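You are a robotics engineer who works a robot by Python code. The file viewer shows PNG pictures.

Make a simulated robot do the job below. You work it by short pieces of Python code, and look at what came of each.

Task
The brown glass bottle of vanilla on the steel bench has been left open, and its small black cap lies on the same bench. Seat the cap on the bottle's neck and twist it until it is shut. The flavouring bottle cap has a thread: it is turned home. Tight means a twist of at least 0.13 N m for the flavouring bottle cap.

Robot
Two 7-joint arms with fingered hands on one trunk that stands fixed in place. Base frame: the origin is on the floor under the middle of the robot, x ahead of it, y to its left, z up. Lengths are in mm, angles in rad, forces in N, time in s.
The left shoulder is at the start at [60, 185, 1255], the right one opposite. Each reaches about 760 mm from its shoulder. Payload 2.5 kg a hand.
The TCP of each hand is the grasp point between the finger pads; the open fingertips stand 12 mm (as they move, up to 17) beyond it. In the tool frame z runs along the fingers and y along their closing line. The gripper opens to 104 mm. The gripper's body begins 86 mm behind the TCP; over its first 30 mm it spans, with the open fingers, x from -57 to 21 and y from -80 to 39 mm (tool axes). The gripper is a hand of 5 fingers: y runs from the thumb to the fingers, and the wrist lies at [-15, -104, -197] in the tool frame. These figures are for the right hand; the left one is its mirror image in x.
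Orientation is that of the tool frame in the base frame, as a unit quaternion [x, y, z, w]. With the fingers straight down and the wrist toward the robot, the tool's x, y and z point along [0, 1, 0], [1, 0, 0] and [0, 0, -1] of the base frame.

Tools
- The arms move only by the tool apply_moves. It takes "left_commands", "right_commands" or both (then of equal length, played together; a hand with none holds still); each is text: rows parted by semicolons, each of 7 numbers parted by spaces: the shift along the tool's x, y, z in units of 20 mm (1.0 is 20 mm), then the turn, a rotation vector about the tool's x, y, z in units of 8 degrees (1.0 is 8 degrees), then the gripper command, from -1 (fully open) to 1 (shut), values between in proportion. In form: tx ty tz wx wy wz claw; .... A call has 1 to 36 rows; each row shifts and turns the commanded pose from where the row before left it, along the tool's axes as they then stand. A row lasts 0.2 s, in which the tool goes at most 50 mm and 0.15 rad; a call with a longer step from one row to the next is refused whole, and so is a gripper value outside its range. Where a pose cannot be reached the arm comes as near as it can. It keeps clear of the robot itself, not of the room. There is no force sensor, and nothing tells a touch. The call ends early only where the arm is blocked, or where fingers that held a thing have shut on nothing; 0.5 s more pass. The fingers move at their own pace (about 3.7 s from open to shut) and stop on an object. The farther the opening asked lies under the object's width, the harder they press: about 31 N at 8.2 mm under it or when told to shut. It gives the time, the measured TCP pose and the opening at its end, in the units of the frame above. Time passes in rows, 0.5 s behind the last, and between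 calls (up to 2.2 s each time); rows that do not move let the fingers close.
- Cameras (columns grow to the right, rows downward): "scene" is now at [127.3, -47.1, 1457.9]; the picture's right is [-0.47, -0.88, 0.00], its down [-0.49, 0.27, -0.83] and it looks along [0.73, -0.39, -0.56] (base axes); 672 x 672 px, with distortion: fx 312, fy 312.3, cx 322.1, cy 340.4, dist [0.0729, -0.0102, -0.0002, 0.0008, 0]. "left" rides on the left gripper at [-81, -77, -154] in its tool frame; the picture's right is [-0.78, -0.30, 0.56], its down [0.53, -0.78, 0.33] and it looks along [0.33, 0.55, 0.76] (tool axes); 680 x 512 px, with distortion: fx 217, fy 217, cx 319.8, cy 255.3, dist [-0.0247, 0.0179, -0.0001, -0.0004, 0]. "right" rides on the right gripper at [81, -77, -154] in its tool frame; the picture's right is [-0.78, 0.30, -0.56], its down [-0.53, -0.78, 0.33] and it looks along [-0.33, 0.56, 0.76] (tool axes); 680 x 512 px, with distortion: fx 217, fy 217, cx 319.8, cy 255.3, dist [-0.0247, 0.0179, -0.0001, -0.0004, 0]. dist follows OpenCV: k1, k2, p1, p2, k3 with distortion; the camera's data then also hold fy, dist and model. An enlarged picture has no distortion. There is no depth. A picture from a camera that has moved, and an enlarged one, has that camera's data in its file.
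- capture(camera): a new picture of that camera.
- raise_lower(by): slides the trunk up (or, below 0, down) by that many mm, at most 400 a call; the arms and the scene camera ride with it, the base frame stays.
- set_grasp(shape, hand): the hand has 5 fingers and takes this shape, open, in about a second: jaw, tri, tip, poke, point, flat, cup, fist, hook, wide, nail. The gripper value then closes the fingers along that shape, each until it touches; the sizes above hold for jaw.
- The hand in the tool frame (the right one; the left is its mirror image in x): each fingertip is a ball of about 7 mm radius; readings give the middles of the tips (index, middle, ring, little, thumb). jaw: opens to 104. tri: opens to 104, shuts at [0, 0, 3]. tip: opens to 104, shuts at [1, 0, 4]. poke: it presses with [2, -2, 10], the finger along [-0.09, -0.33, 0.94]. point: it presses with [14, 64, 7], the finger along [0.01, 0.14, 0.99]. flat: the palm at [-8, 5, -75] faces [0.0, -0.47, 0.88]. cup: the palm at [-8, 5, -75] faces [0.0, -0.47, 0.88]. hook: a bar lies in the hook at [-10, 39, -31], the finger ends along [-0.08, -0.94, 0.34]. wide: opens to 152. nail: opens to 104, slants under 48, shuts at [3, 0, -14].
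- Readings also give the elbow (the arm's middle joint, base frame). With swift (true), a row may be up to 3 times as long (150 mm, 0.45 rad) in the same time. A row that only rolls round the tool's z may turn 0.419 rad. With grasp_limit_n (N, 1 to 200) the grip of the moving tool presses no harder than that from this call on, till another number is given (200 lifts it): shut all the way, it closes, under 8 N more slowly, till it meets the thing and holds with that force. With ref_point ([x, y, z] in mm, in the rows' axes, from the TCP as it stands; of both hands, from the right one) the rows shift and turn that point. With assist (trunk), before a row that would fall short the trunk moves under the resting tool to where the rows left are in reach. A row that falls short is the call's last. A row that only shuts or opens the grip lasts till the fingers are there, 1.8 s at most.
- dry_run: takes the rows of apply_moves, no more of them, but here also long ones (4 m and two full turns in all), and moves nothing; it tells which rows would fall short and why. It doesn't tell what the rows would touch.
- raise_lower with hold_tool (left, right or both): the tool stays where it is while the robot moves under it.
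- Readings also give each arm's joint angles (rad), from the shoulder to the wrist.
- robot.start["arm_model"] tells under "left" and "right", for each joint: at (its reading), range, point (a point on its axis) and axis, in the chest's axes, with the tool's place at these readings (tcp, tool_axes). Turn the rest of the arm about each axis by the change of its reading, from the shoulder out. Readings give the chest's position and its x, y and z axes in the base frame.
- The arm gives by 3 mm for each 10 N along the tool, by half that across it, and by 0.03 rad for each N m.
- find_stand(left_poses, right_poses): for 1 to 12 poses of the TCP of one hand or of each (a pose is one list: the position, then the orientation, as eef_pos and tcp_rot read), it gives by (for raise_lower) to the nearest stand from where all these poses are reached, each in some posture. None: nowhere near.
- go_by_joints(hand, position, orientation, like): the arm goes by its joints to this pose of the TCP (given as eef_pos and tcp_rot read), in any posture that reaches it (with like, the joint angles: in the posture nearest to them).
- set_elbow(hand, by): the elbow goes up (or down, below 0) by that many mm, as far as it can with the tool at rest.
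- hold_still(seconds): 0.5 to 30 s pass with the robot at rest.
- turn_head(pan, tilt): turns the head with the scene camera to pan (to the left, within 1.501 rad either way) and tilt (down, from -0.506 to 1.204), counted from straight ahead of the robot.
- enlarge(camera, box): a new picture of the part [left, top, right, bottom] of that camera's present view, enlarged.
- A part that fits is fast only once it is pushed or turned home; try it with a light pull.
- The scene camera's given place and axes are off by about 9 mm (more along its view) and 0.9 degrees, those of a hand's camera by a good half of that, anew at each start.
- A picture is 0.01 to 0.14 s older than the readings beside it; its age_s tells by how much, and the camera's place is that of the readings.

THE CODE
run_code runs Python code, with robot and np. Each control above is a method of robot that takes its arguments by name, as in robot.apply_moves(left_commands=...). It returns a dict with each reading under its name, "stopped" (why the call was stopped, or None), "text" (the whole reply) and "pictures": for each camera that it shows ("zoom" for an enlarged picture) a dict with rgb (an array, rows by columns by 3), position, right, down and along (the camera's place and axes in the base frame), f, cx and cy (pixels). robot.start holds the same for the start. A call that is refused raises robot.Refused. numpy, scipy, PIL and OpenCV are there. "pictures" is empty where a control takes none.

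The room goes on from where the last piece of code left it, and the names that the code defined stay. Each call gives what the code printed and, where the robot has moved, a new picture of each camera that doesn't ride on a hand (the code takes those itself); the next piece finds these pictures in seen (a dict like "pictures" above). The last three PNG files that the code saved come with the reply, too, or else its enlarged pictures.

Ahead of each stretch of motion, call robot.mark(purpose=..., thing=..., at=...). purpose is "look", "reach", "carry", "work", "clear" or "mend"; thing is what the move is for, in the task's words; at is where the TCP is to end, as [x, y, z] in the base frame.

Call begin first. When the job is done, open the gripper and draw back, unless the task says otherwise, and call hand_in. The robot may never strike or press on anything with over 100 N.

Request:
begin()

```text
The code runs in /workdir/runs/start0.
clock: 0.0
left_eef_pos: [528.6, 41.6, 1259.7]
left_tcp_rot: [0.707, 0.707, -0.001, 0.001]
left_gripper_width: 103.5
left_shape: jaw
left_fingertips: [[-6.1, 58.2, 3.0], [11.2, 59.3, 3.8], [27.6, 59.7, 0.1], [42.7, 56.7, -18.9], [-0.5, -59.3, 1.8]]
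left_joint angles: [1.555, 0.117, -0.684, 1.358, 0.658, -2.011, 0.709]
left_elbow: [330.8, 206.8, 1263.9]
right_eef_pos: [363.1, -389.9, 1224.2]
right_tcp_rot: [0.708, 0.707, -0.001, 0.0]
right_gripper_width: 103.7
right_shape: jaw
right_fingertips: [[5.8, 58.1, 3.1], [-10.7, 59.1, 5.0], [-28.0, 59.5, -0.8], [-43.1, 57.4, -18.9], [0.5, -59.0, 2.0]]
right_joint angles: [0.26, 1.442, 0.532, 1.902, 1.503, -1.745, 0.267]
right_elbow: [84.0, -455.5, 1232.4]
trunk travel left (down, up): [-650.0, 290.0]
chest position: [1.2, -0.9, 1254.7]
chest axes: [[1.0, 0.0, 0.0], [0.0, 1.0, 0.0], [0.0, 0.0, 1.0]]
head pan, tilt: [-0.496, 0.595]
at 0 s; pictures: scene
```

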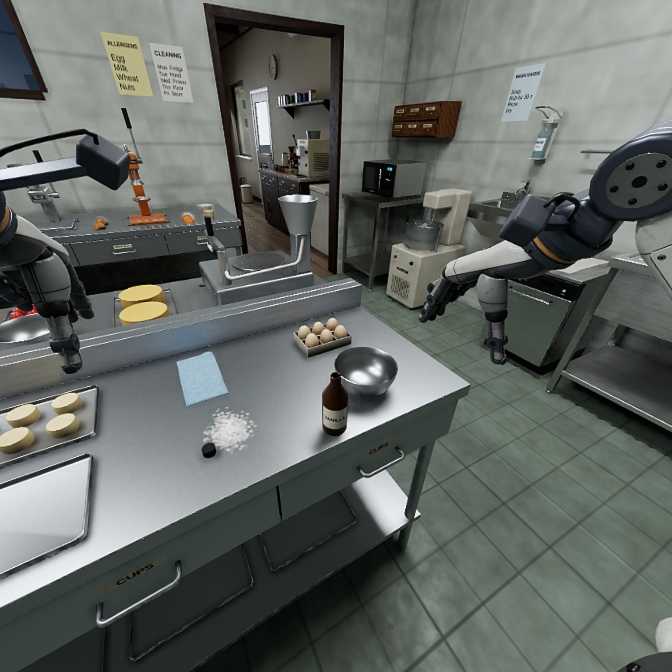

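```python
from PIL import Image
import json
s=robot.start
print({k:(v if k not in('pictures','text') else None) for k,v in s.items()})
p=s['pictures']['scene']
print({k:v for k,v in p.items() if k!='rgb'})
z1=robot.enlarge(camera='scene',box=[280,345,392,457])
z2=robot.enlarge(camera='scene',box=[160,395,272,507])
for z in (z1,z2):
    print({k:v for k,v in z['pictures']['zoom'].items() if k!='rgb'}, z['pictures']['zoom']['rgb'].shape)
```

```text
{'stopped': None, 'text': None, 'clock': 0.0, 'left_eef_pos': [528.6, 41.6, 1259.7], 'left_tcp_rot': [0.707, 0.707, -0.001, 0.001], 'left_gripper_width': 103.5, 'left_shape': 'jaw', 'left_fingertips': [[-6.1, 58.2, 3.0], [11.2, 59.3, 3.8], [27.6, 59.7, 0.1], [42.7, 56.7, -18.9], [-0.5, -59.3, 1.8]], 'left_joint angles': [1.555, 0.117, -0.684, 1.358, 0.658, -2.011, 0.709], 'left_elbow': [330.8, 206.8, 1263.9], 'right_eef_pos': [363.1, -389.9, 1224.2], 'right_tcp_rot': [0.708, 0.707, -0.001, 0.0], 'right_gripper_width': 103.7, 'right_shape': 'jaw', 'right_fingertips': [[5.8, 58.1, 3.1], [-10.7, 59.1, 5.0], [-28.0, 59.5, -0.8], [-43.1, 57.4, -18.9], [0.5, -59.0, 2.0]], 'right_joint angles': [0.26, 1.442, 0.532, 1.902, 1.503, -1.745, 0.267], 'right_elbow': [84.0, -455.5, 1232.4], 'trunk travel left (down, up)': [-650.0, 290.0], 'chest position': [1.2, -0.9, 1254.7], 'chest axes': [[1.0, 0.0, 0.0], [0.0, 1.0, 0.0], [0.0, 0.0, 1.0]], 'head pan, tilt': [-0.496, 0.595], 'pictures': None, 'arm_model': {'left': {'at': [1.55439, 0.11746, -0.68365, 1.35822, 0.65834, -2.0101, 0.70791], 'range': [[-1.15192, 2.96706], [-0.40143, 2.56563], [-2.56563, 2.56563], [0.03491, 2.51327], [-2.86234, 2.86234], [-2.00713, 2.00713], [-3.00197, 3.00197]], 'point': [[60.0, 126.2, 0.0], [60.0, 185.0, 0.0], [140.4, 194.5, -1.3], [329.8, 204.1, 11.1], [373.4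, 160.1, 70.1], [425.4, 56.0, 203.3], [458.4, 56.0, 159.3]], 'axis': [[0.0, -1.0, 0.0], [0.0164, 0.0, 0.9999], [-0.993, -0.1172, 0.0163], [0.0804, -0.7699, -0.633], [-0.2942, 0.5885, -0.7531], [-0.5191, -0.76, -0.3911], [-0.6012, -0.0006, 0.7991]], 'slides': [False, False, False, False, False, False, False], 'tcp': [529.7, 41.1, 6.0], 'tool_axes': [[-0.0008, 1.0, 0.0002], [1.0, 0.0008, -0.0008], [-0.0008, 0.0002, -1.0]]}, 'right': {'at': [0.25953, 1.44129, 0.53267, 1.90171, 1.50255, -1.74463, 0.26721], 'range': [[-1.15192, 2.96706], [-0.40143, 2.56563], [-2.56563, 2.56563], [0.03491, 2.51327], [-2.86234, 2.86234], [-2.00713, 2.00713], [-3.00197, 3.00197]], 'point': [[60.0, -126.2, 0.0], [60.0, -185.0, 0.0], [62.7, -265.3, -10.1], [83.0, -454.1, -19.5], [142.7, -451.6, 41.8], [258.4, -405.6, 167.3], [291.5, -405.6, 123.3]], 'axis': [[0.0, -1.0, 0.0], [-0.9665, 0.0, -0.2566], [0.0331, -0.9916, -0.1248], [-0.71, -0.1112, 0.6954], [0.6545, 0.2602, 0.7099], [0.2109, -0.9645, 0.159], [0.6019, -0.0001, -0.7986]], 'slides': [False, False, False, False, False, False, False], 'tcp': [362.8, -390.6, -30.0], 'tool_axes': [[0.0, 1.0, -0.0001], [1.0, 0.0, 0.0001], [0.0001, -0.0001, -1.0]]}}}
{'position': array([ 127.3,  -47.1, 1457.9]), 'right': array([-0.4749, -0.8801,  0.    ]), 'down': array([-0.4931,  0.2661, -0.8283]), 'along': array([ 0.7289, -0.3934, -0.5603]), 'f': 312.0, 'cx': 322.1, 'cy': 340.4, 'fy': 312.3, 'dist': array([ 0.0729, -0.0102, -0.0002,  0.0008,  0.    ]), 'model': 'radial', 'age_s': 0.078}
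{'position': array([ 127.3,  -47.1, 1457.9]), 'right': array([-0.4749, -0.8801,  0.    ]), 'down': array([-0.4931,  0.2661, -0.8283]), 'along': array([ 0.7289, -0.3934, -0.5603]), 'f': 1878.2, 'cx': 252.9, 'cy': -25.1, 'age_s': 0.078} (672, 672, 3)
{'position': array([ 127.3,  -47.1, 1457.9]), 'right': array([-0.4749, -0.8801,  0.    ]), 'down': array([-0.4931,  0.2661, -0.8283]), 'along': array([ 0.7289, -0.3934, -0.5603]), 'f': 1907.8, 'cx': 972.6, 'cy': -326.5, 'age_s': 0.078} (672, 672, 3)
at 0 s; pictures: 002_zoom.png, 003_zoom.png
```

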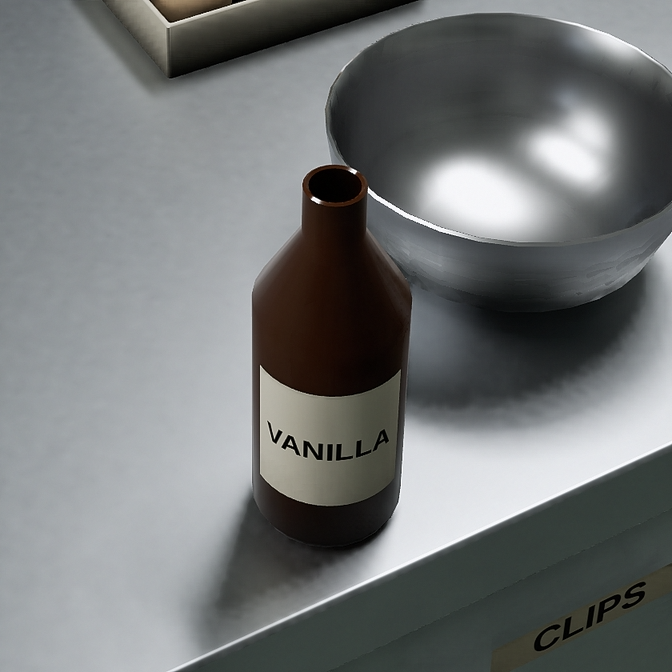

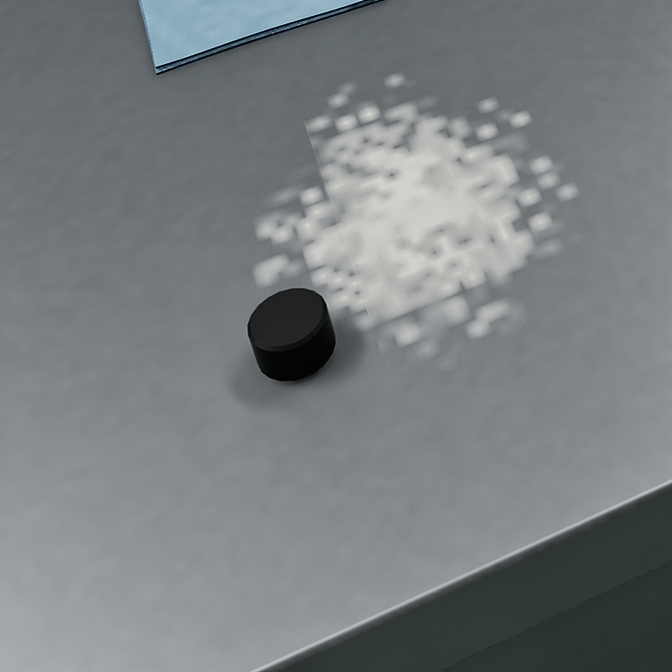

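```python
P0={}
P0['scene']=s['pictures']['scene']; P0['zb']=z1['pictures']['zoom']; P0['zc']=z2['pictures']['zoom']
for c in ('left','right'):
    r=robot.capture(camera=c); p=r['pictures'][c]; P0[c]=p
    print({k:v for k,v in p.items() if k!='rgb'})
    Image.fromarray(p['rgb']).save(f'{c}0.png')
```

```text
{'position': array([ 454. ,  -41.9, 1415.6]), 'right': array([-0.2952, -0.777 , -0.5561]), 'down': array([-0.7776,  0.5336, -0.3326]), 'along': array([ 0.5551,  0.3342, -0.7616]), 'f': 217.0, 'cx': 319.8, 'cy': 255.3, 'fy': 217.0, 'dist': array([-0.0247,  0.0179, -0.0001, -0.0004,  0.    ]), 'model': 'radial', 'age_s': 0.093}
{'position': array([ 285.4, -309.1, 1378.8]), 'right': array([ 0.2951, -0.777 ,  0.5561]), 'down': array([-0.7772, -0.5337, -0.3333]), 'along': array([ 0.5558, -0.3338, -0.7614]), 'f': 217.0, 'cx': 319.8, 'cy': 255.3, 'fy': 217.0, 'dist': array([-0.0247,  0.0179, -0.0001, -0.0004,  0.    ]), 'model': 'radial', 'age_s': 0.088}
at 0 s; pictures: left0.png, right0.png
```

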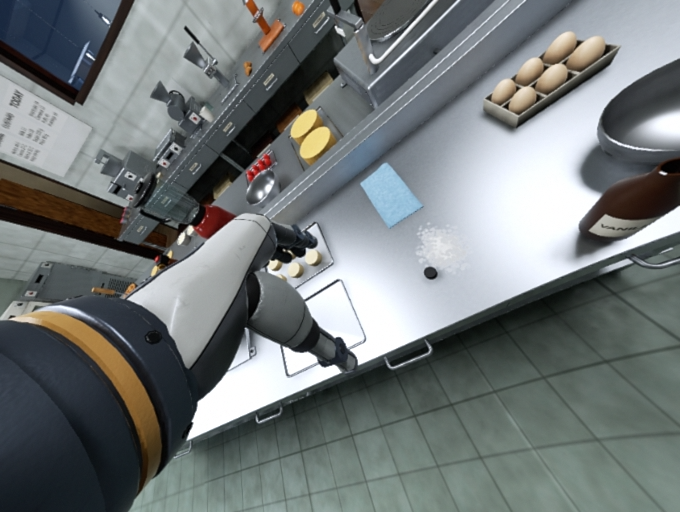

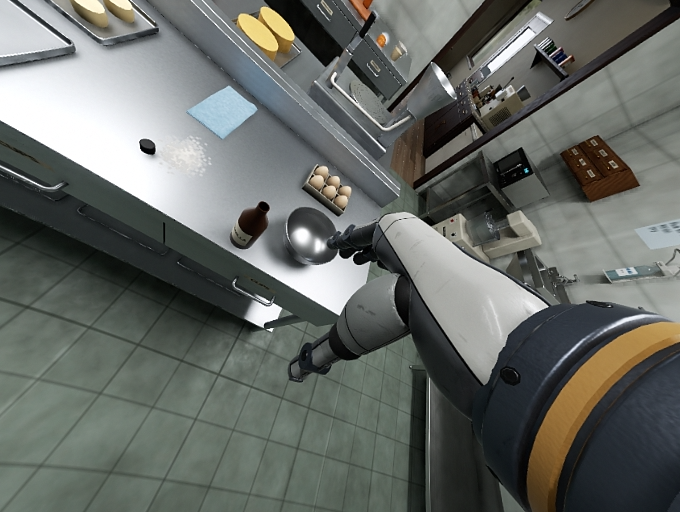

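```python
def zoom(cam,cx,cy,h,name=None):
    W,H=(672,672) if cam=='scene' else (680,512)
    hx,hy=h,h
    l=int(round(min(max(cx-hx,0),W-2*hx))); t=int(round(min(max(cy-hy,0),H-2*hy)))
    z=robot.enlarge(camera=cam,box=[l,t,l+int(2*hx),t+int(2*hy)])['pictures']['zoom']
    if name: Image.fromarray(z['rgb']).save(name+'.png')
    return z
P0['rb']=zoom('right',250,225,45,'rb')
P0['rc']=zoom('right',150,146,45,'rc')
P0['lc']=zoom('left',431,272,45,'lc')
for k in ('rb','rc','lc'): print({a:b for a,b in P0[k].items() if a!='rgb'},P0[k]['rgb'].shape)
```

```text
{'position': array([ 285.4, -309.1, 1378.8]), 'right': array([ 0.2951, -0.777 ,  0.5561]), 'down': array([-0.7772, -0.5337, -0.3333]), 'along': array([ 0.5558, -0.3338, -0.7614]), 'f': 1230.1, 'cx': 737.7, 'cy': 429.4, 'age_s': 0.088} (513, 680, 3)
{'position': array([ 285.4, -309.1, 1378.8]), 'right': array([ 0.2951, -0.777 ,  0.5561]), 'down': array([-0.7772, -0.5337, -0.3333]), 'along': array([ 0.5558, -0.3338, -0.7614]), 'f': 1225.7, 'cx': 1304.0, 'cy': 877.9, 'age_s': 0.088} (513, 680, 3)
{'position': array([ 454. ,  -41.9, 1415.6]), 'right': array([-0.2952, -0.777 , -0.5561]), 'down': array([-0.7776,  0.5336, -0.3326]), 'along': array([ 0.5551,  0.3342, -0.7616]), 'f': 1225.7, 'cx': -292.9, 'cy': 161.2, 'age_s': 0.093} (513, 680, 3)
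at 0 s; pictures: rb.png, rc.png, lc.png
```

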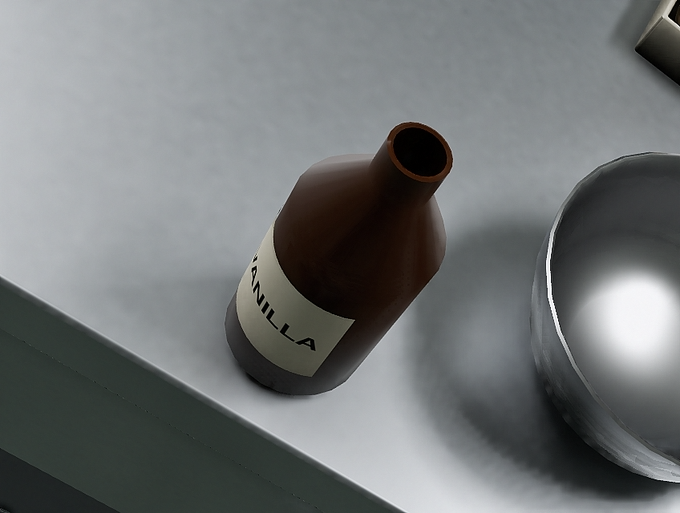

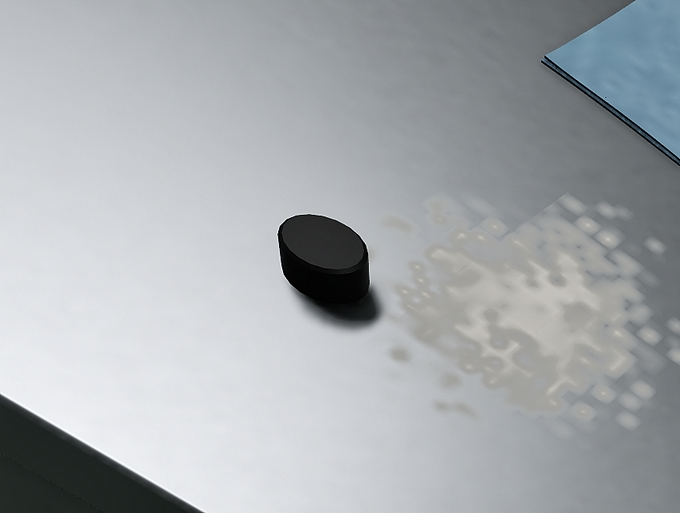

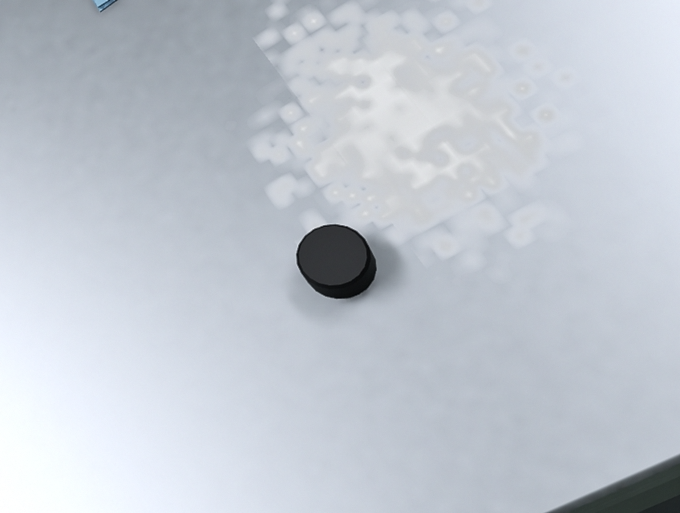

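```python
import cv2
from scipy.spatial.transform import Rotation as Rot
from scipy.optimize import least_squares
def camR(p): 
    M=np.array([p['right'],p['down'],p['along']],float).T
    U,_,Vt=np.linalg.svd(M); return U@Vt
def ray(p,u,v):
    if 'dist' in p:
        K=np.array([[p['f'],0,p['cx']],[0,p['fy'],p['cy']],[0,0,1]])
        x,y=cv2.undistortPoints(np.array([[[u,v]]],float),K,np.array(p['dist']))[0,0]
    else: x,y=(u-p['cx'])/p['f'],(v-p['cy'])/p['f']
    d=camR(p)@np.array([x,y,1]); return np.array(p['position'],float),d/np.linalg.norm(d)
def proj(p,X):
    X=np.atleast_2d(X); Y=(X-p['position'])@camR(p)
    if 'dist' in p:
        K=np.array([[p['f'],0,p['cx']],[0,p['fy'],p['cy']],[0,0,1]])
        return cv2.projectPoints(Y.reshape(-1,1,3),np.zeros(3),np.zeros(3),K,np.array(p['dist']))[0][:,0]
    return np.c_[Y[:,0]/Y[:,2]*p['f']+p['cx'],Y[:,1]/Y[:,2]*p['f']+p['cy']]
def tri(obs):
    A=np.zeros((3,3));b=np.zeros(3);rs=[]
    for p,u,v in obs:
        o,d=ray(p,u,v); M=np.eye(3)-np.outer(d,d); A+=M;b+=M@o; rs.append((o,M))
    X=np.linalg.solve(A,b)
    return X.round(1),[round(float(np.linalg.norm(M@(X-o))),1) for o,M in rs]
def onz(p,u,v,z):
    o,d=ray(p,u,v); return o+d*(z-o[2])/d[2]
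print('cap',tri([(P0['zc'],287.5,318),(P0['rc'],323,242),(P0['lc'],332.5,255)]))
print('cap LR',tri([(P0['rc'],323,242),(P0['lc'],332.5,255)]))
print('neck',tri([(P0['zb'],335,185),(P0['rb'],420.5,152)]))
print('cloth',tri([(P0['zc'],156,74),(P0['rc'],541,63),(P0['lc'],99,12)]))
P0['lb']=zoom('left',628,200,52,'lb')
print({a:b for a,b in P0['lb'].items() if a!='rgb'})
```

```text
cap (array([621.6, -45.4, 894.7]), [7.1, 2.0, 6.9])
cap LR (array([616.9, -51.4, 906.5]), [1.2, 1.2])
neck (array([ 564.5, -315.1, 1022.9]), [1.6, 1.6])
cloth (array([788.3, -22.7, 874.7]), [7.0, 2.0, 6.7])
{'position': array([ 454. ,  -41.9, 1415.6]), 'right': array([-0.2952, -0.777 , -0.5561]), 'down': array([-0.7776,  0.5336, -0.3326]), 'along': array([ 0.5551,  0.3342, -0.7616]), 'f': 1075.8, 'cx': -1025.4, 'cy': 528.4, 'age_s': 0.093}
at 0 s; pictures: lb.png
```

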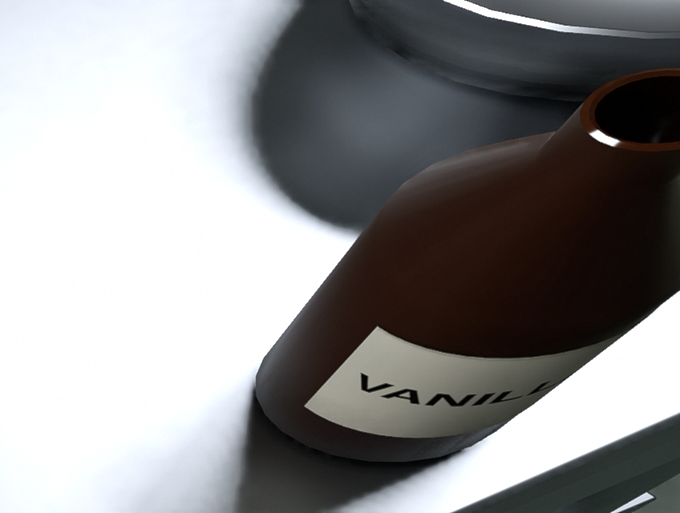

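```python
from PIL import ImageDraw
def tiles(cam,box,step=100,h=56):
    out=[]
    l,t,r,b=box
    for cy in np.arange(t+h*0.7,b+step/2,step if cam=='scene' else step*0.78):
        for cx in np.arange(l+h*0.7,r+step/2,step):
            out.append(zoom(cam,cx,cy,h if cam=='scene' else 44))
    return out
import time
t0=time.time()
T0={'scene':tiles('scene',(0,150,560,560)),'left':tiles('left',(250,20,680,400)),'right':tiles('right',(0,0,640,400))}
print({k:len(v) for k,v in T0.items()},time.time()-t0)
def mosaic(ts,f):
    # undistorted pinhole mosaic
    xs=[];ys=[]
    for z in ts:
        H,W=z['rgb'].shape[:2]
        xs+= [(0-z['cx'])/z['f'],(W-z['cx'])/z['f']]; ys+=[(0-z['cy'])/z['f'],(H-z['cy'])/z['f']]
    cx=-min(xs)*f; cy=-min(ys)*f; W=int((max(xs)-min(xs))*f); H=int((max(ys)-min(ys))*f)
    img=np.zeros((H,W,3),np.uint8)
    for z in ts:
        k=f/z['f']; M=np.array([[k,0,cx-k*z['cx']],[0,k,cy-k*z['cy']]])
        w=cv2.warpAffine(z['rgb'],M,(W,H)); m=cv2.warpAffine(np.full(z['rgb'].shape[:2],255,np.uint8),M,(W,H))==255
        img[m]=w[m]
    p={k:ts[0][k] for k in('position','right','down','along')}; p.update(f=f,cx=cx,cy=cy,rgb=img); return p
M0={'scene':mosaic(T0['scene'],1872.),'left':mosaic(T0['left'],1250.),'right':mosaic(T0['right'],1250.)}
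for k,m in M0.items():
    m['cam']=k
    print(k,m['rgb'].shape,m['cx'],m['cy'])
    Image.fromarray(m['rgb']).resize((m['rgb'].shape[1]//3,m['rgb'].shape[0]//3),Image.LANCZOS).save(f'm_{k}.png')
```

```text
{'scene': 30, 'left': 30, 'right': 42} 130.65017461776733
scene (2973, 3426, 3) 1847.5641316685585 1219.4442916093533
left (2762, 2500, 3) 518.6734448803138 1388.2339070973828
right (2732, 3884, 3) 1902.492668621701 1469.5604907594347
at 0 s; pictures: m_scene.png, m_left.png, m_right.png
```

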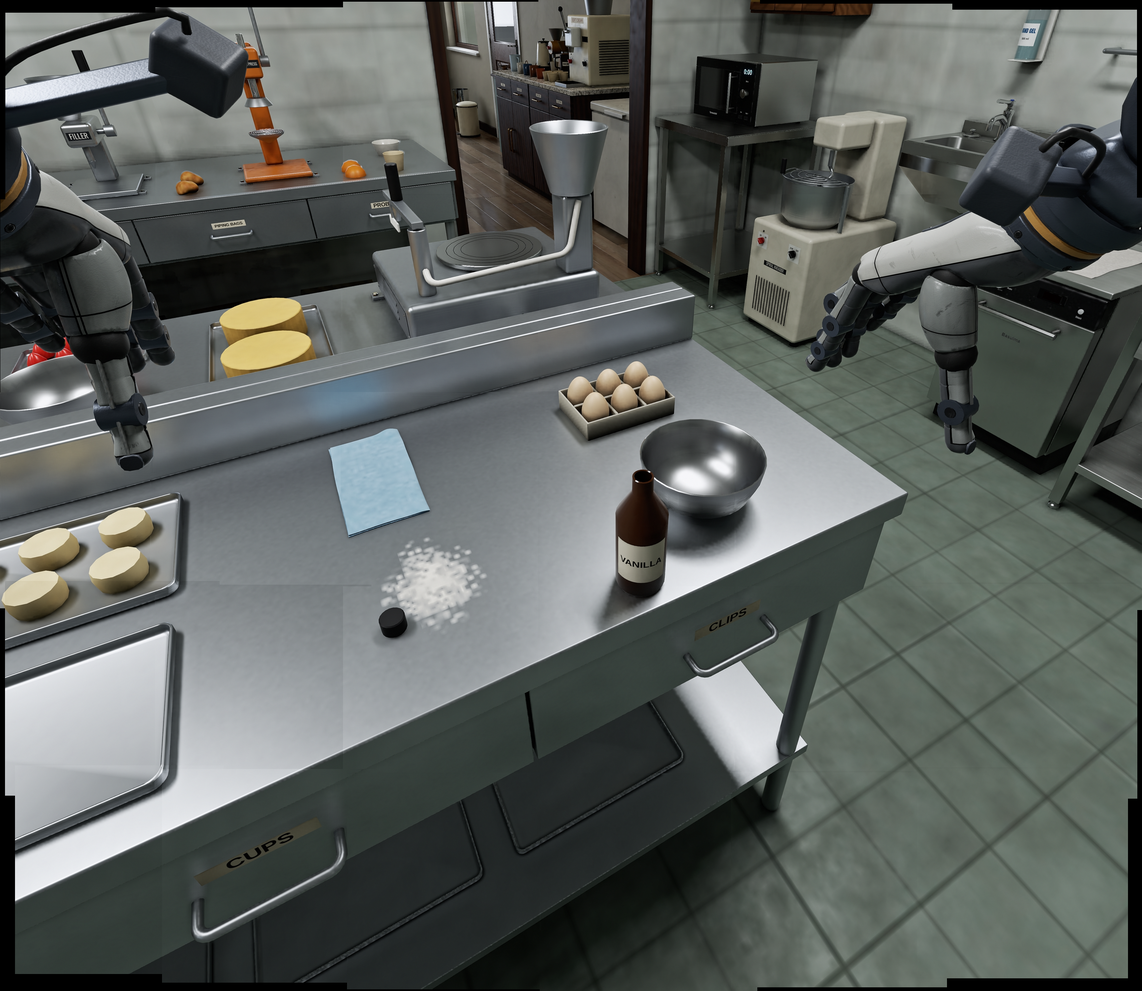

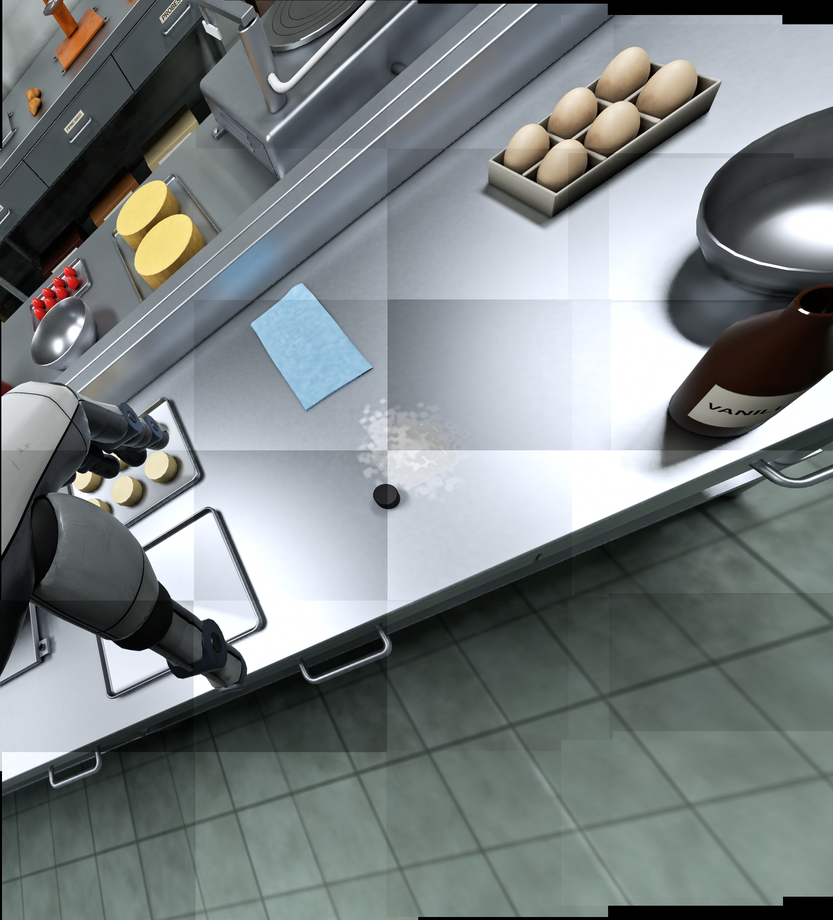

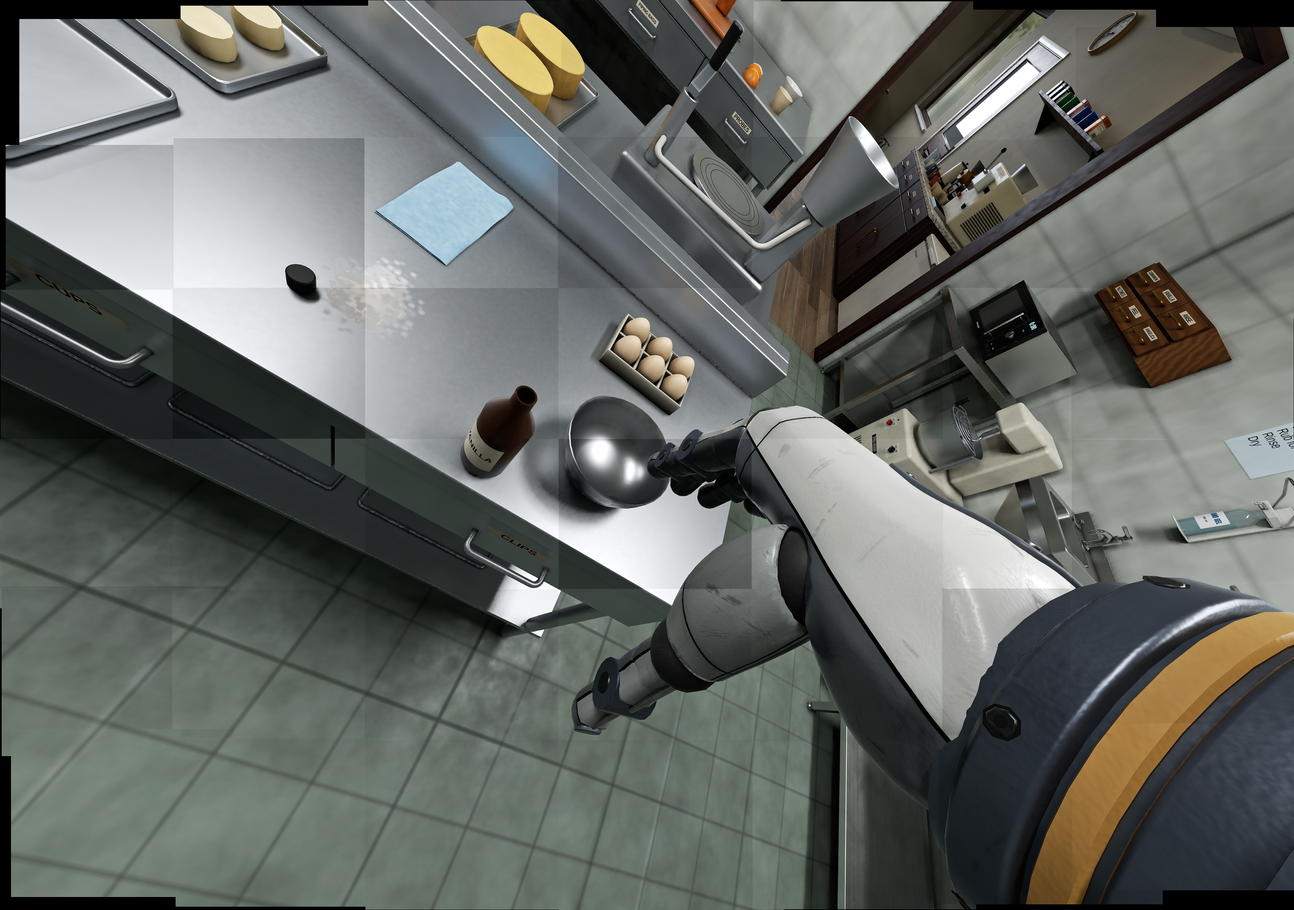

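```python
C={'A':dict(scene=(349,536),left=(307,409),right=(375,212)),
'B':dict(scene=(429,512),left=(373,368),right=(446,265)),
'C':dict(scene=(329,449),left=(250,325),right=(459,162)),
'D':dict(scene=(588,426),left=(555,194),right=(611,350)),
'E':dict(scene=(675,396),left=(721,80),right=(678,405)),
'F':dict(scene=(559,390),left=(489,160),right=(628,314)),
'I':dict(scene=(694,296),right=(787,374)),
'J':dict(scene=(817,60),right=(1076,372)),
'K':dict(scene=(455,170),right=(805,154)),
'L':dict(scene=(228,225),left=(74,123)),
'M':dict(scene=(761,241),right=(890,422)),
'N':dict(scene=(618,536),left=(717,384)),
'O':dict(scene=(666,538),right=(503,453)),
'P':dict(scene=(244,183),left=(63,74)),
'Q':dict(scene=(1009,60),right=(1186,542)),
}
def sheet(items,name,h=30,k=4,cols=6):
    n=len(items); S=2*h*k
    im=Image.new('RGB',(cols*S,((n+cols-1)//cols)*S))
    for i,(lab,rgb,u,v) in enumerate(items):
        Mx=np.array([[k,0,S/2-k*u],[0,k,S/2-k*v]],float)
        c=Image.fromarray(cv2.warpAffine(rgb,Mx,(S,S),flags=cv2.INTER_CUBIC)); d=ImageDraw.Draw(c)
        for a,b in((-20,-6),(6,20)):
            d.line([S/2+a,S/2,S/2+b,S/2],fill='red'); d.line([S/2,S/2+a,S/2,S/2+b],fill='red')
        d.text((3,3),lab,fill='lime'); d.rectangle([0,0,S-1,S-1],outline='black')
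        im.paste(c,((i%cols)*S,(i//cols)*S))
    im.save(name+'.png')
items=[(f'{n} {c}',M0[c]['rgb'],u*3+1,v*3+1) for n in C for c,(u,v) in C[n].items()]
sheet(items[:18],'s1',h=25); sheet(items[18:],'s2',h=25)
```

```text
at 0 s; pictures: s1.png, s2.png
```

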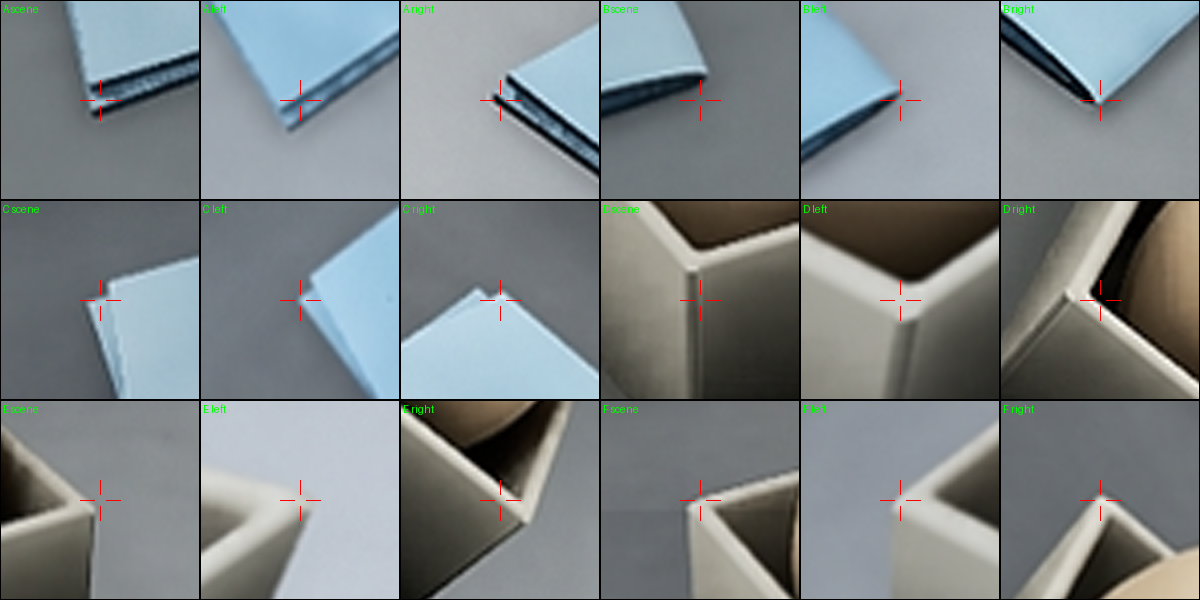

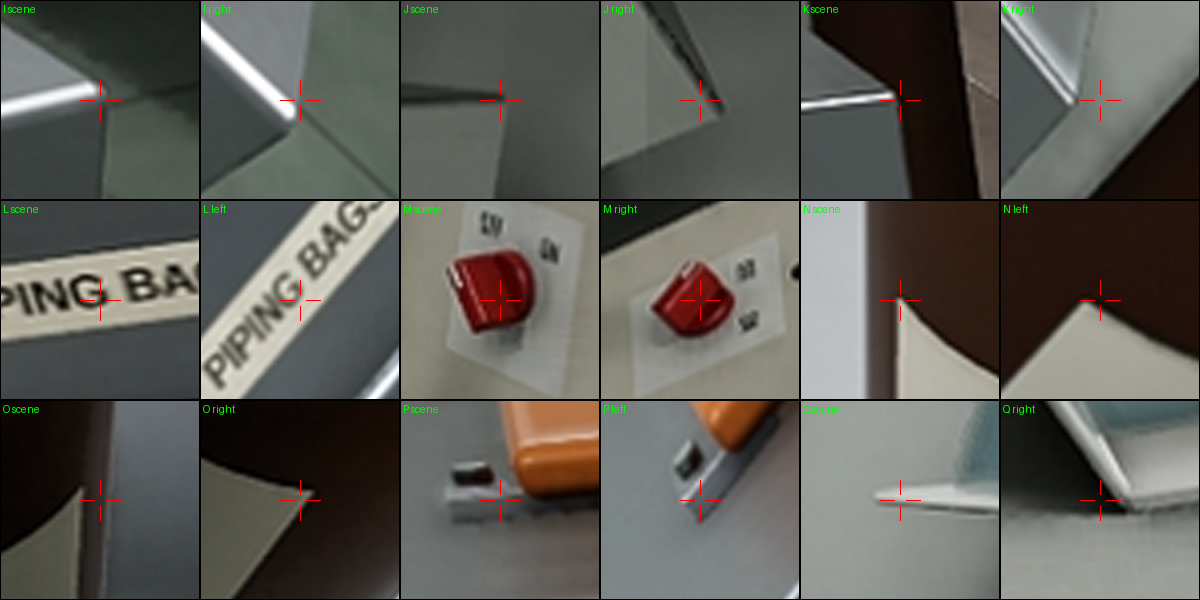

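```python
off={'A':dict(scene=(-7,13),left=(-11,29),right=(-8,-4)),'B':dict(scene=(7,-26),left=(0,-7),right=(0,3)),
'C':dict(scene=(-12,2),left=(-1,-1),right=(-20,-11)),'D':dict(scene=(-8,-30),left=(6,19),right=(-31,-7)),
'E':dict(scene=(-6,10),left=(10,5),right=(27,22)),'F':dict(scene=(-10,8),left=(-5,0),right=(1,-3)),
'I':dict(scene=(0,-12),right=(-5,18)),'J':dict(scene=(5,1),right=(22,16)),'K':dict(scene=(-5,-4),right=(-25,3)),
'L':dict(scene=(-12,-8),left=(-13,-12)),'M':dict(scene=(49,-49),right=(49,22)),'N':dict(scene=(-1,-3),left=(-16,-1)),
'O':dict(scene=(-16,-15),right=(14,-8)),'P':dict(scene=(-27,-26),left=(-12,-41))}
OBS=[(n,M0[c],C[n][c][0]*3+1+o[0]/4,C[n][c][1]*3+1+o[1]/4,1.0) for n in off for c,o in off[n].items()]
for k,c in dict(zb='scene',zc='scene',rb='right',rc='right',lc='left',lb='left',scene='scene',left='left',right='right').items(): P0[k]['cam']=c
OBS+=[('cap',P0['zc'],287.5,318,1.5),('cap',P0['rc'],323,242,1.5),('cap',P0['lc'],332.5,255,1.5),('neck',P0['zb'],335,185,1.5),('neck',P0['rb'],420.5,152,1.5)]
def tips(r,h):
    return np.array(r[h+'_eef_pos'])+Rot.from_quat(r[h+'_tcp_rot']).apply(np.array(r[h+'_fingertips']))
items=[]
for c,h in (('scene','left'),('scene','right'),('left','left'),('right','right')):
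    for i in (0,4):
        X=tips(s,h)[i]; u,v=proj(M0[c],X)[0]; d=(X-M0[c]['position'])@M0[c]['along']
        img=M0[c]['rgb'].copy(); cv2.circle(img,(int(u),int(v)),int(7*M0[c]['f']/d),(0,255,0),1)
        items.append((f'{c} {h} {i}',img,u,v)); print(c,h,i,u,v,M0[c]['f']/d)
sheet(items,'s1',h=150,k=1,cols=4)
```

```text
scene left 0 535.8776577860269 1048.2706132024343 4.50909706261267
scene left 4 471.97280934074956 1336.8427704311407 5.730955064081071
scene right 0 2460.689755045208 1069.5387505938058 3.9035305086006606
scene right 4 2875.606541734168 1299.53790536147 4.733086616402424
left left 0 456.46041588649257 1336.5326634223707 5.666708145142191
left left 4 668.1570834275867 2066.5464080914526 7.995744153966905
right right 0 1962.955579157297 1396.62199855712 5.664179627373918
right right 4 1749.082166643312 2112.8212760195165 7.995297556388512
at 0 s; pictures: s1.png
```

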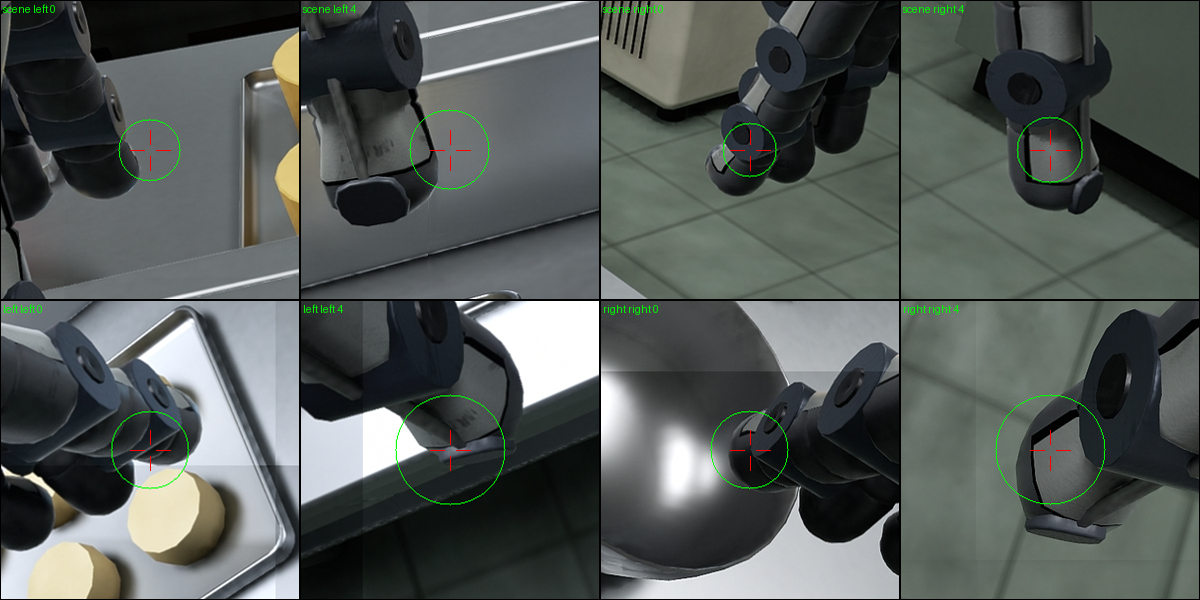

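```python
KN=[]
offs=[(-48,14),(-65,20),(-17,18),(0,22),(13,-25),(12,-55),(15,2),(25,15)];j=0
for c,h in (('scene','left'),('scene','right'),('left','left'),('right','right')):
    for i in (0,4):
        X=tips(s,h)[i]; u,v=proj(M0[c],X)[0]; d=(X-M0[c]['position'])@M0[c]['along']
        KN.append((X,M0[c],u+offs[j][0],v+offs[j][1],1.5*M0[c]['f']/d)); j+=1
CAMS=['scene','left','right']
ERR={c:np.zeros(6) for c in CAMS}
def fix(p,err=None):
    e=(err or ERR)[p['cam']]; R=camR(p); R2=R@Rot.from_rotvec(e[3:]).as_matrix()
    q=dict(p); q['position']=np.array(p['position'])+R@e[:3]; q['right'],q['down'],q['along']=R2.T; return q
def BA(OBS,KN,same=(),verbose=True):
    names=sorted({o[0] for o in OBS})
    X0=[tri([(fix(p),u,v) for n,p,u,v,sg in OBS if n==nm])[0] for nm in names]
    x0=np.r_[np.concatenate([ERR[c] for c in CAMS]),np.ravel(X0)]
    def res(x):
        err={c:x[6*i:6*i+6] for i,c in enumerate(CAMS)}; X=dict(zip(names,x[18:].reshape(-1,3))); r=[]
        for n,p,u,v,sg in OBS: r+=list((proj(fix(p,err),X[n])[0]-(u,v))/sg)
        for Xk,p,u,v,sg in KN: r+=list((proj(fix(p,err),Xk)[0]-(u,v))/sg)
        for c in CAMS:
            k=1 if c=='scene' else .55
            r+=list(err[c][:3]/(k*np.array([5,5,8])))+list(err[c][3:]/(k*0.01))
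        for a,b,sg in same: r.append((X[a][2]-X[b][2])/sg)
        return np.array(r)
    sol=least_squares(res,x0,x_scale=np.r_[np.tile([1,1,1,.002,.002,.002],3),np.ones(3*len(names))],loss='soft_l1',f_scale=2)
    cov=np.linalg.inv(sol.jac.T@sol.jac); sd=np.sqrt(np.diag(cov))
    err={c:sol.x[6*i:6*i+6] for i,c in enumerate(CAMS)}; X=dict(zip(names,sol.x[18:].reshape(-1,3)))
    if verbose:
        for i,c in enumerate(CAMS): print(c,err[c][:3].round(1),np.degrees(err[c][3:]).round(2),'sd',sd[6*i:6*i+3].round(1),np.degrees(sd[6*i+3:6*i+6]).round(2))
        for i,n in enumerate(names): print(n,X[n].round(1),sd[18+3*i:21+3*i].round(1))
        print('res',sol.fun.round(1))
    return err,X
SAME=[('D','E',.4),('D','F',.4),('A','C',1.),('N','O',.3)]
ERR,XP=BA(OBS,KN,SAME)
```

```text
scene [4.2 0.8 8.1] [ 0.69  0.1  -0.08] sd [1.5 1.4 1. ] [0.18 0.16 0.12]
left [-2.4  3.6 -5.2] [-0.07  0.1   0.07] sd [1.  1.1 1.6] [0.19 0.17 0.14]
right [-1.3 -0.5  0.5] [ 0.07 -0.35  0.19] sd [1.  1.  1.5] [0.17 0.18 0.12]
A [770.8 -28.5 896.1] [2.8 1.4 3. ]
B [ 771.5 -128.6  896.6] [2.7 1.3 2.9]
C [971.5 -30.8 896. ] [4.  1.7 3.1]
D [ 810.2 -375.   927.5] [2.9 1.7 2.9]
E [ 810.6 -527.3  927.6] [3.  2.3 2.9]
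F [ 914.2 -375.   927.5] [3.4 1.9 2.9]
I [1012.6 -697.3  987.4] [7.4 5.1 4.7]
J [ 2701.2 -2557.2  1190.7] [90.2 86.5 12.9]
K [2611.  -696.9  893.8] [31.6  9.   9.6]
L [2734.5  110.5  767. ] [198.7  13.2  54.1]
M [ 2365.2 -2074.    491.3] [81.2 71.6 35.4]
N [ 546.3 -282.4  976.5] [1.7 1.1 2.3]
O [ 521.5 -324.9  976.6] [1.7 1.2 2.3]
P [2915.7   27.8  869.1] [342.8  10.7  73.6]
cap [610.8 -50.1 913.2] [2.1 1.1 2.7]
neck [ 546.6 -310.9 1046.5] [2.  1.2 2.3]
res [ 0.2  0.2 -0.2  0.2  0.3 -0.2  0.4  0.3 -0.2 -0.7 -0.5 -0.   0.1  0.1
  0.1  0.   0.  -0.2 -0.6 -0.   0.2 -0.4 -0.4  0.2 -0.1  0.4 -0.1 -0.3
 -0.1  0.3  0.2 -0.7  0.1  0.9  0.6 -0.2  0.   0.   0.  -0.   0.  -0.
 -0.  -0.   0.  -0.1 -0.1  0.  -0.1  0.   0.1 -0.1  0.   0.   0.  -0.
 -0.1 -0.2  0.   0.1 -0.1  0.2  0.2 -0.  -0.   0.   0.  -0.  -0.2 -0.3
 -0.   0.3 -0.1  0.2  0.   0.   0.  -0.1 -0.1 -0.1 -0.2 -0.1  1.2 -0.1
 -0.4 -0.1 -0.1  0.5  0.   0.2 -0.   0.2 -0.4 -0.6  0.8  0.2  1.   1.2
  0.2 -0.1 -0.9  1.3 -1.2 -0.2  0.3  0.2 -0.5 -0.2  0.1  0.2 -1.1  0.6
 -0.2  0.   0.2 -0.1]
at 0 s; pictures: none, as the robot has not moved
```

```python
def circ(c,r,n=72,axis=(0,0,1)):
    a=np.array(axis,float);a/=np.linalg.norm(a); e1=np.cross(a,[0,1,0]);e1/=np.linalg.norm(e1);e2=np.cross(a,e1)
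    t=np.linspace(0,2*np.pi,n,endpoint=False); return np.array(c)+r*(np.outer(np.cos(t),e1)+np.outer(np.sin(t),e2))
def overlay(p,curves,k=1,col=(0,255,0),gamma=0.7):
    q=fix(p); img=cv2.resize(p['rgb'],None,fx=k,fy=k,interpolation=cv2.INTER_CUBIC)
    img=(255*(img/255.)**gamma).astype(np.uint8)
    for c in curves:
        for u,v in proj(q,c): 
            if abs(u)<1e4 and abs(v)<1e4: cv2.circle(img,(int(round((u+.5)*k-.5)),int(round((v+.5)*k-.5))),1,col,-1)
    return img
ZB=895.
cap=XP['cap'];neck=XP['neck']
capm=[circ(cap,14),circ(cap-[0,0,1],15),circ([*cap[:2],ZB+1],15)]
botm=[circ(neck,11.3),circ([*neck[:2],1028],11.3),circ([*neck[:2],1000],29),circ([*neck[:2],976.5],29),circ([*neck[:2],ZB+5],29)]
a=[overlay(P0['zc'],capm,3)[750:1250,620:1120],overlay(P0['rc'],capm,3)[520:1020,720:1220],overlay(P0['lc'],capm,3)[520:1020,750:1250]]
Image.fromarray(np.hstack(a)).save('s1.png')
a=[overlay(P0['zb'],botm,2)[250:1150,450:900],overlay(P0['rb'],botm,2)[100:1000,400:950],overlay(P0['lb'],botm,2)[100:1000,460:1360]]
Image.fromarray(np.hstack(a)).save('s2.png')
sc=fix(M0['scene'])
print('edge',[onz(sc,u*3,v*3,ZB).round() for u,v in((15,902),(500,676),(906,494))])
print('bowl',[onz(sc,u*3,v*3,965).round() for u,v in((640,450),(766,467),(705,420),(705,496))])
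print('bowl',[onz(fix(M0['right']),u*3,v*3,965).round() for u,v in((567,440),(610,397),(625,507),(670,460))])
```

```text
edge [array([501., 247., 895.]), array([ 506., -129.,  895.]), array([ 503., -699.,  895.])]
bowl [array([ 677., -386.,  965.]), array([ 573., -506.,  965.]), array([ 694., -499.,  965.]), array([ 565., -408.,  965.])]
bowl [array([ 590., -379.,  965.]), array([ 693., -402.,  965.]), array([ 555., -482.,  965.]), array([ 665., -521.,  965.])]
at 0 s; pictures: s1.png, s2.png
```

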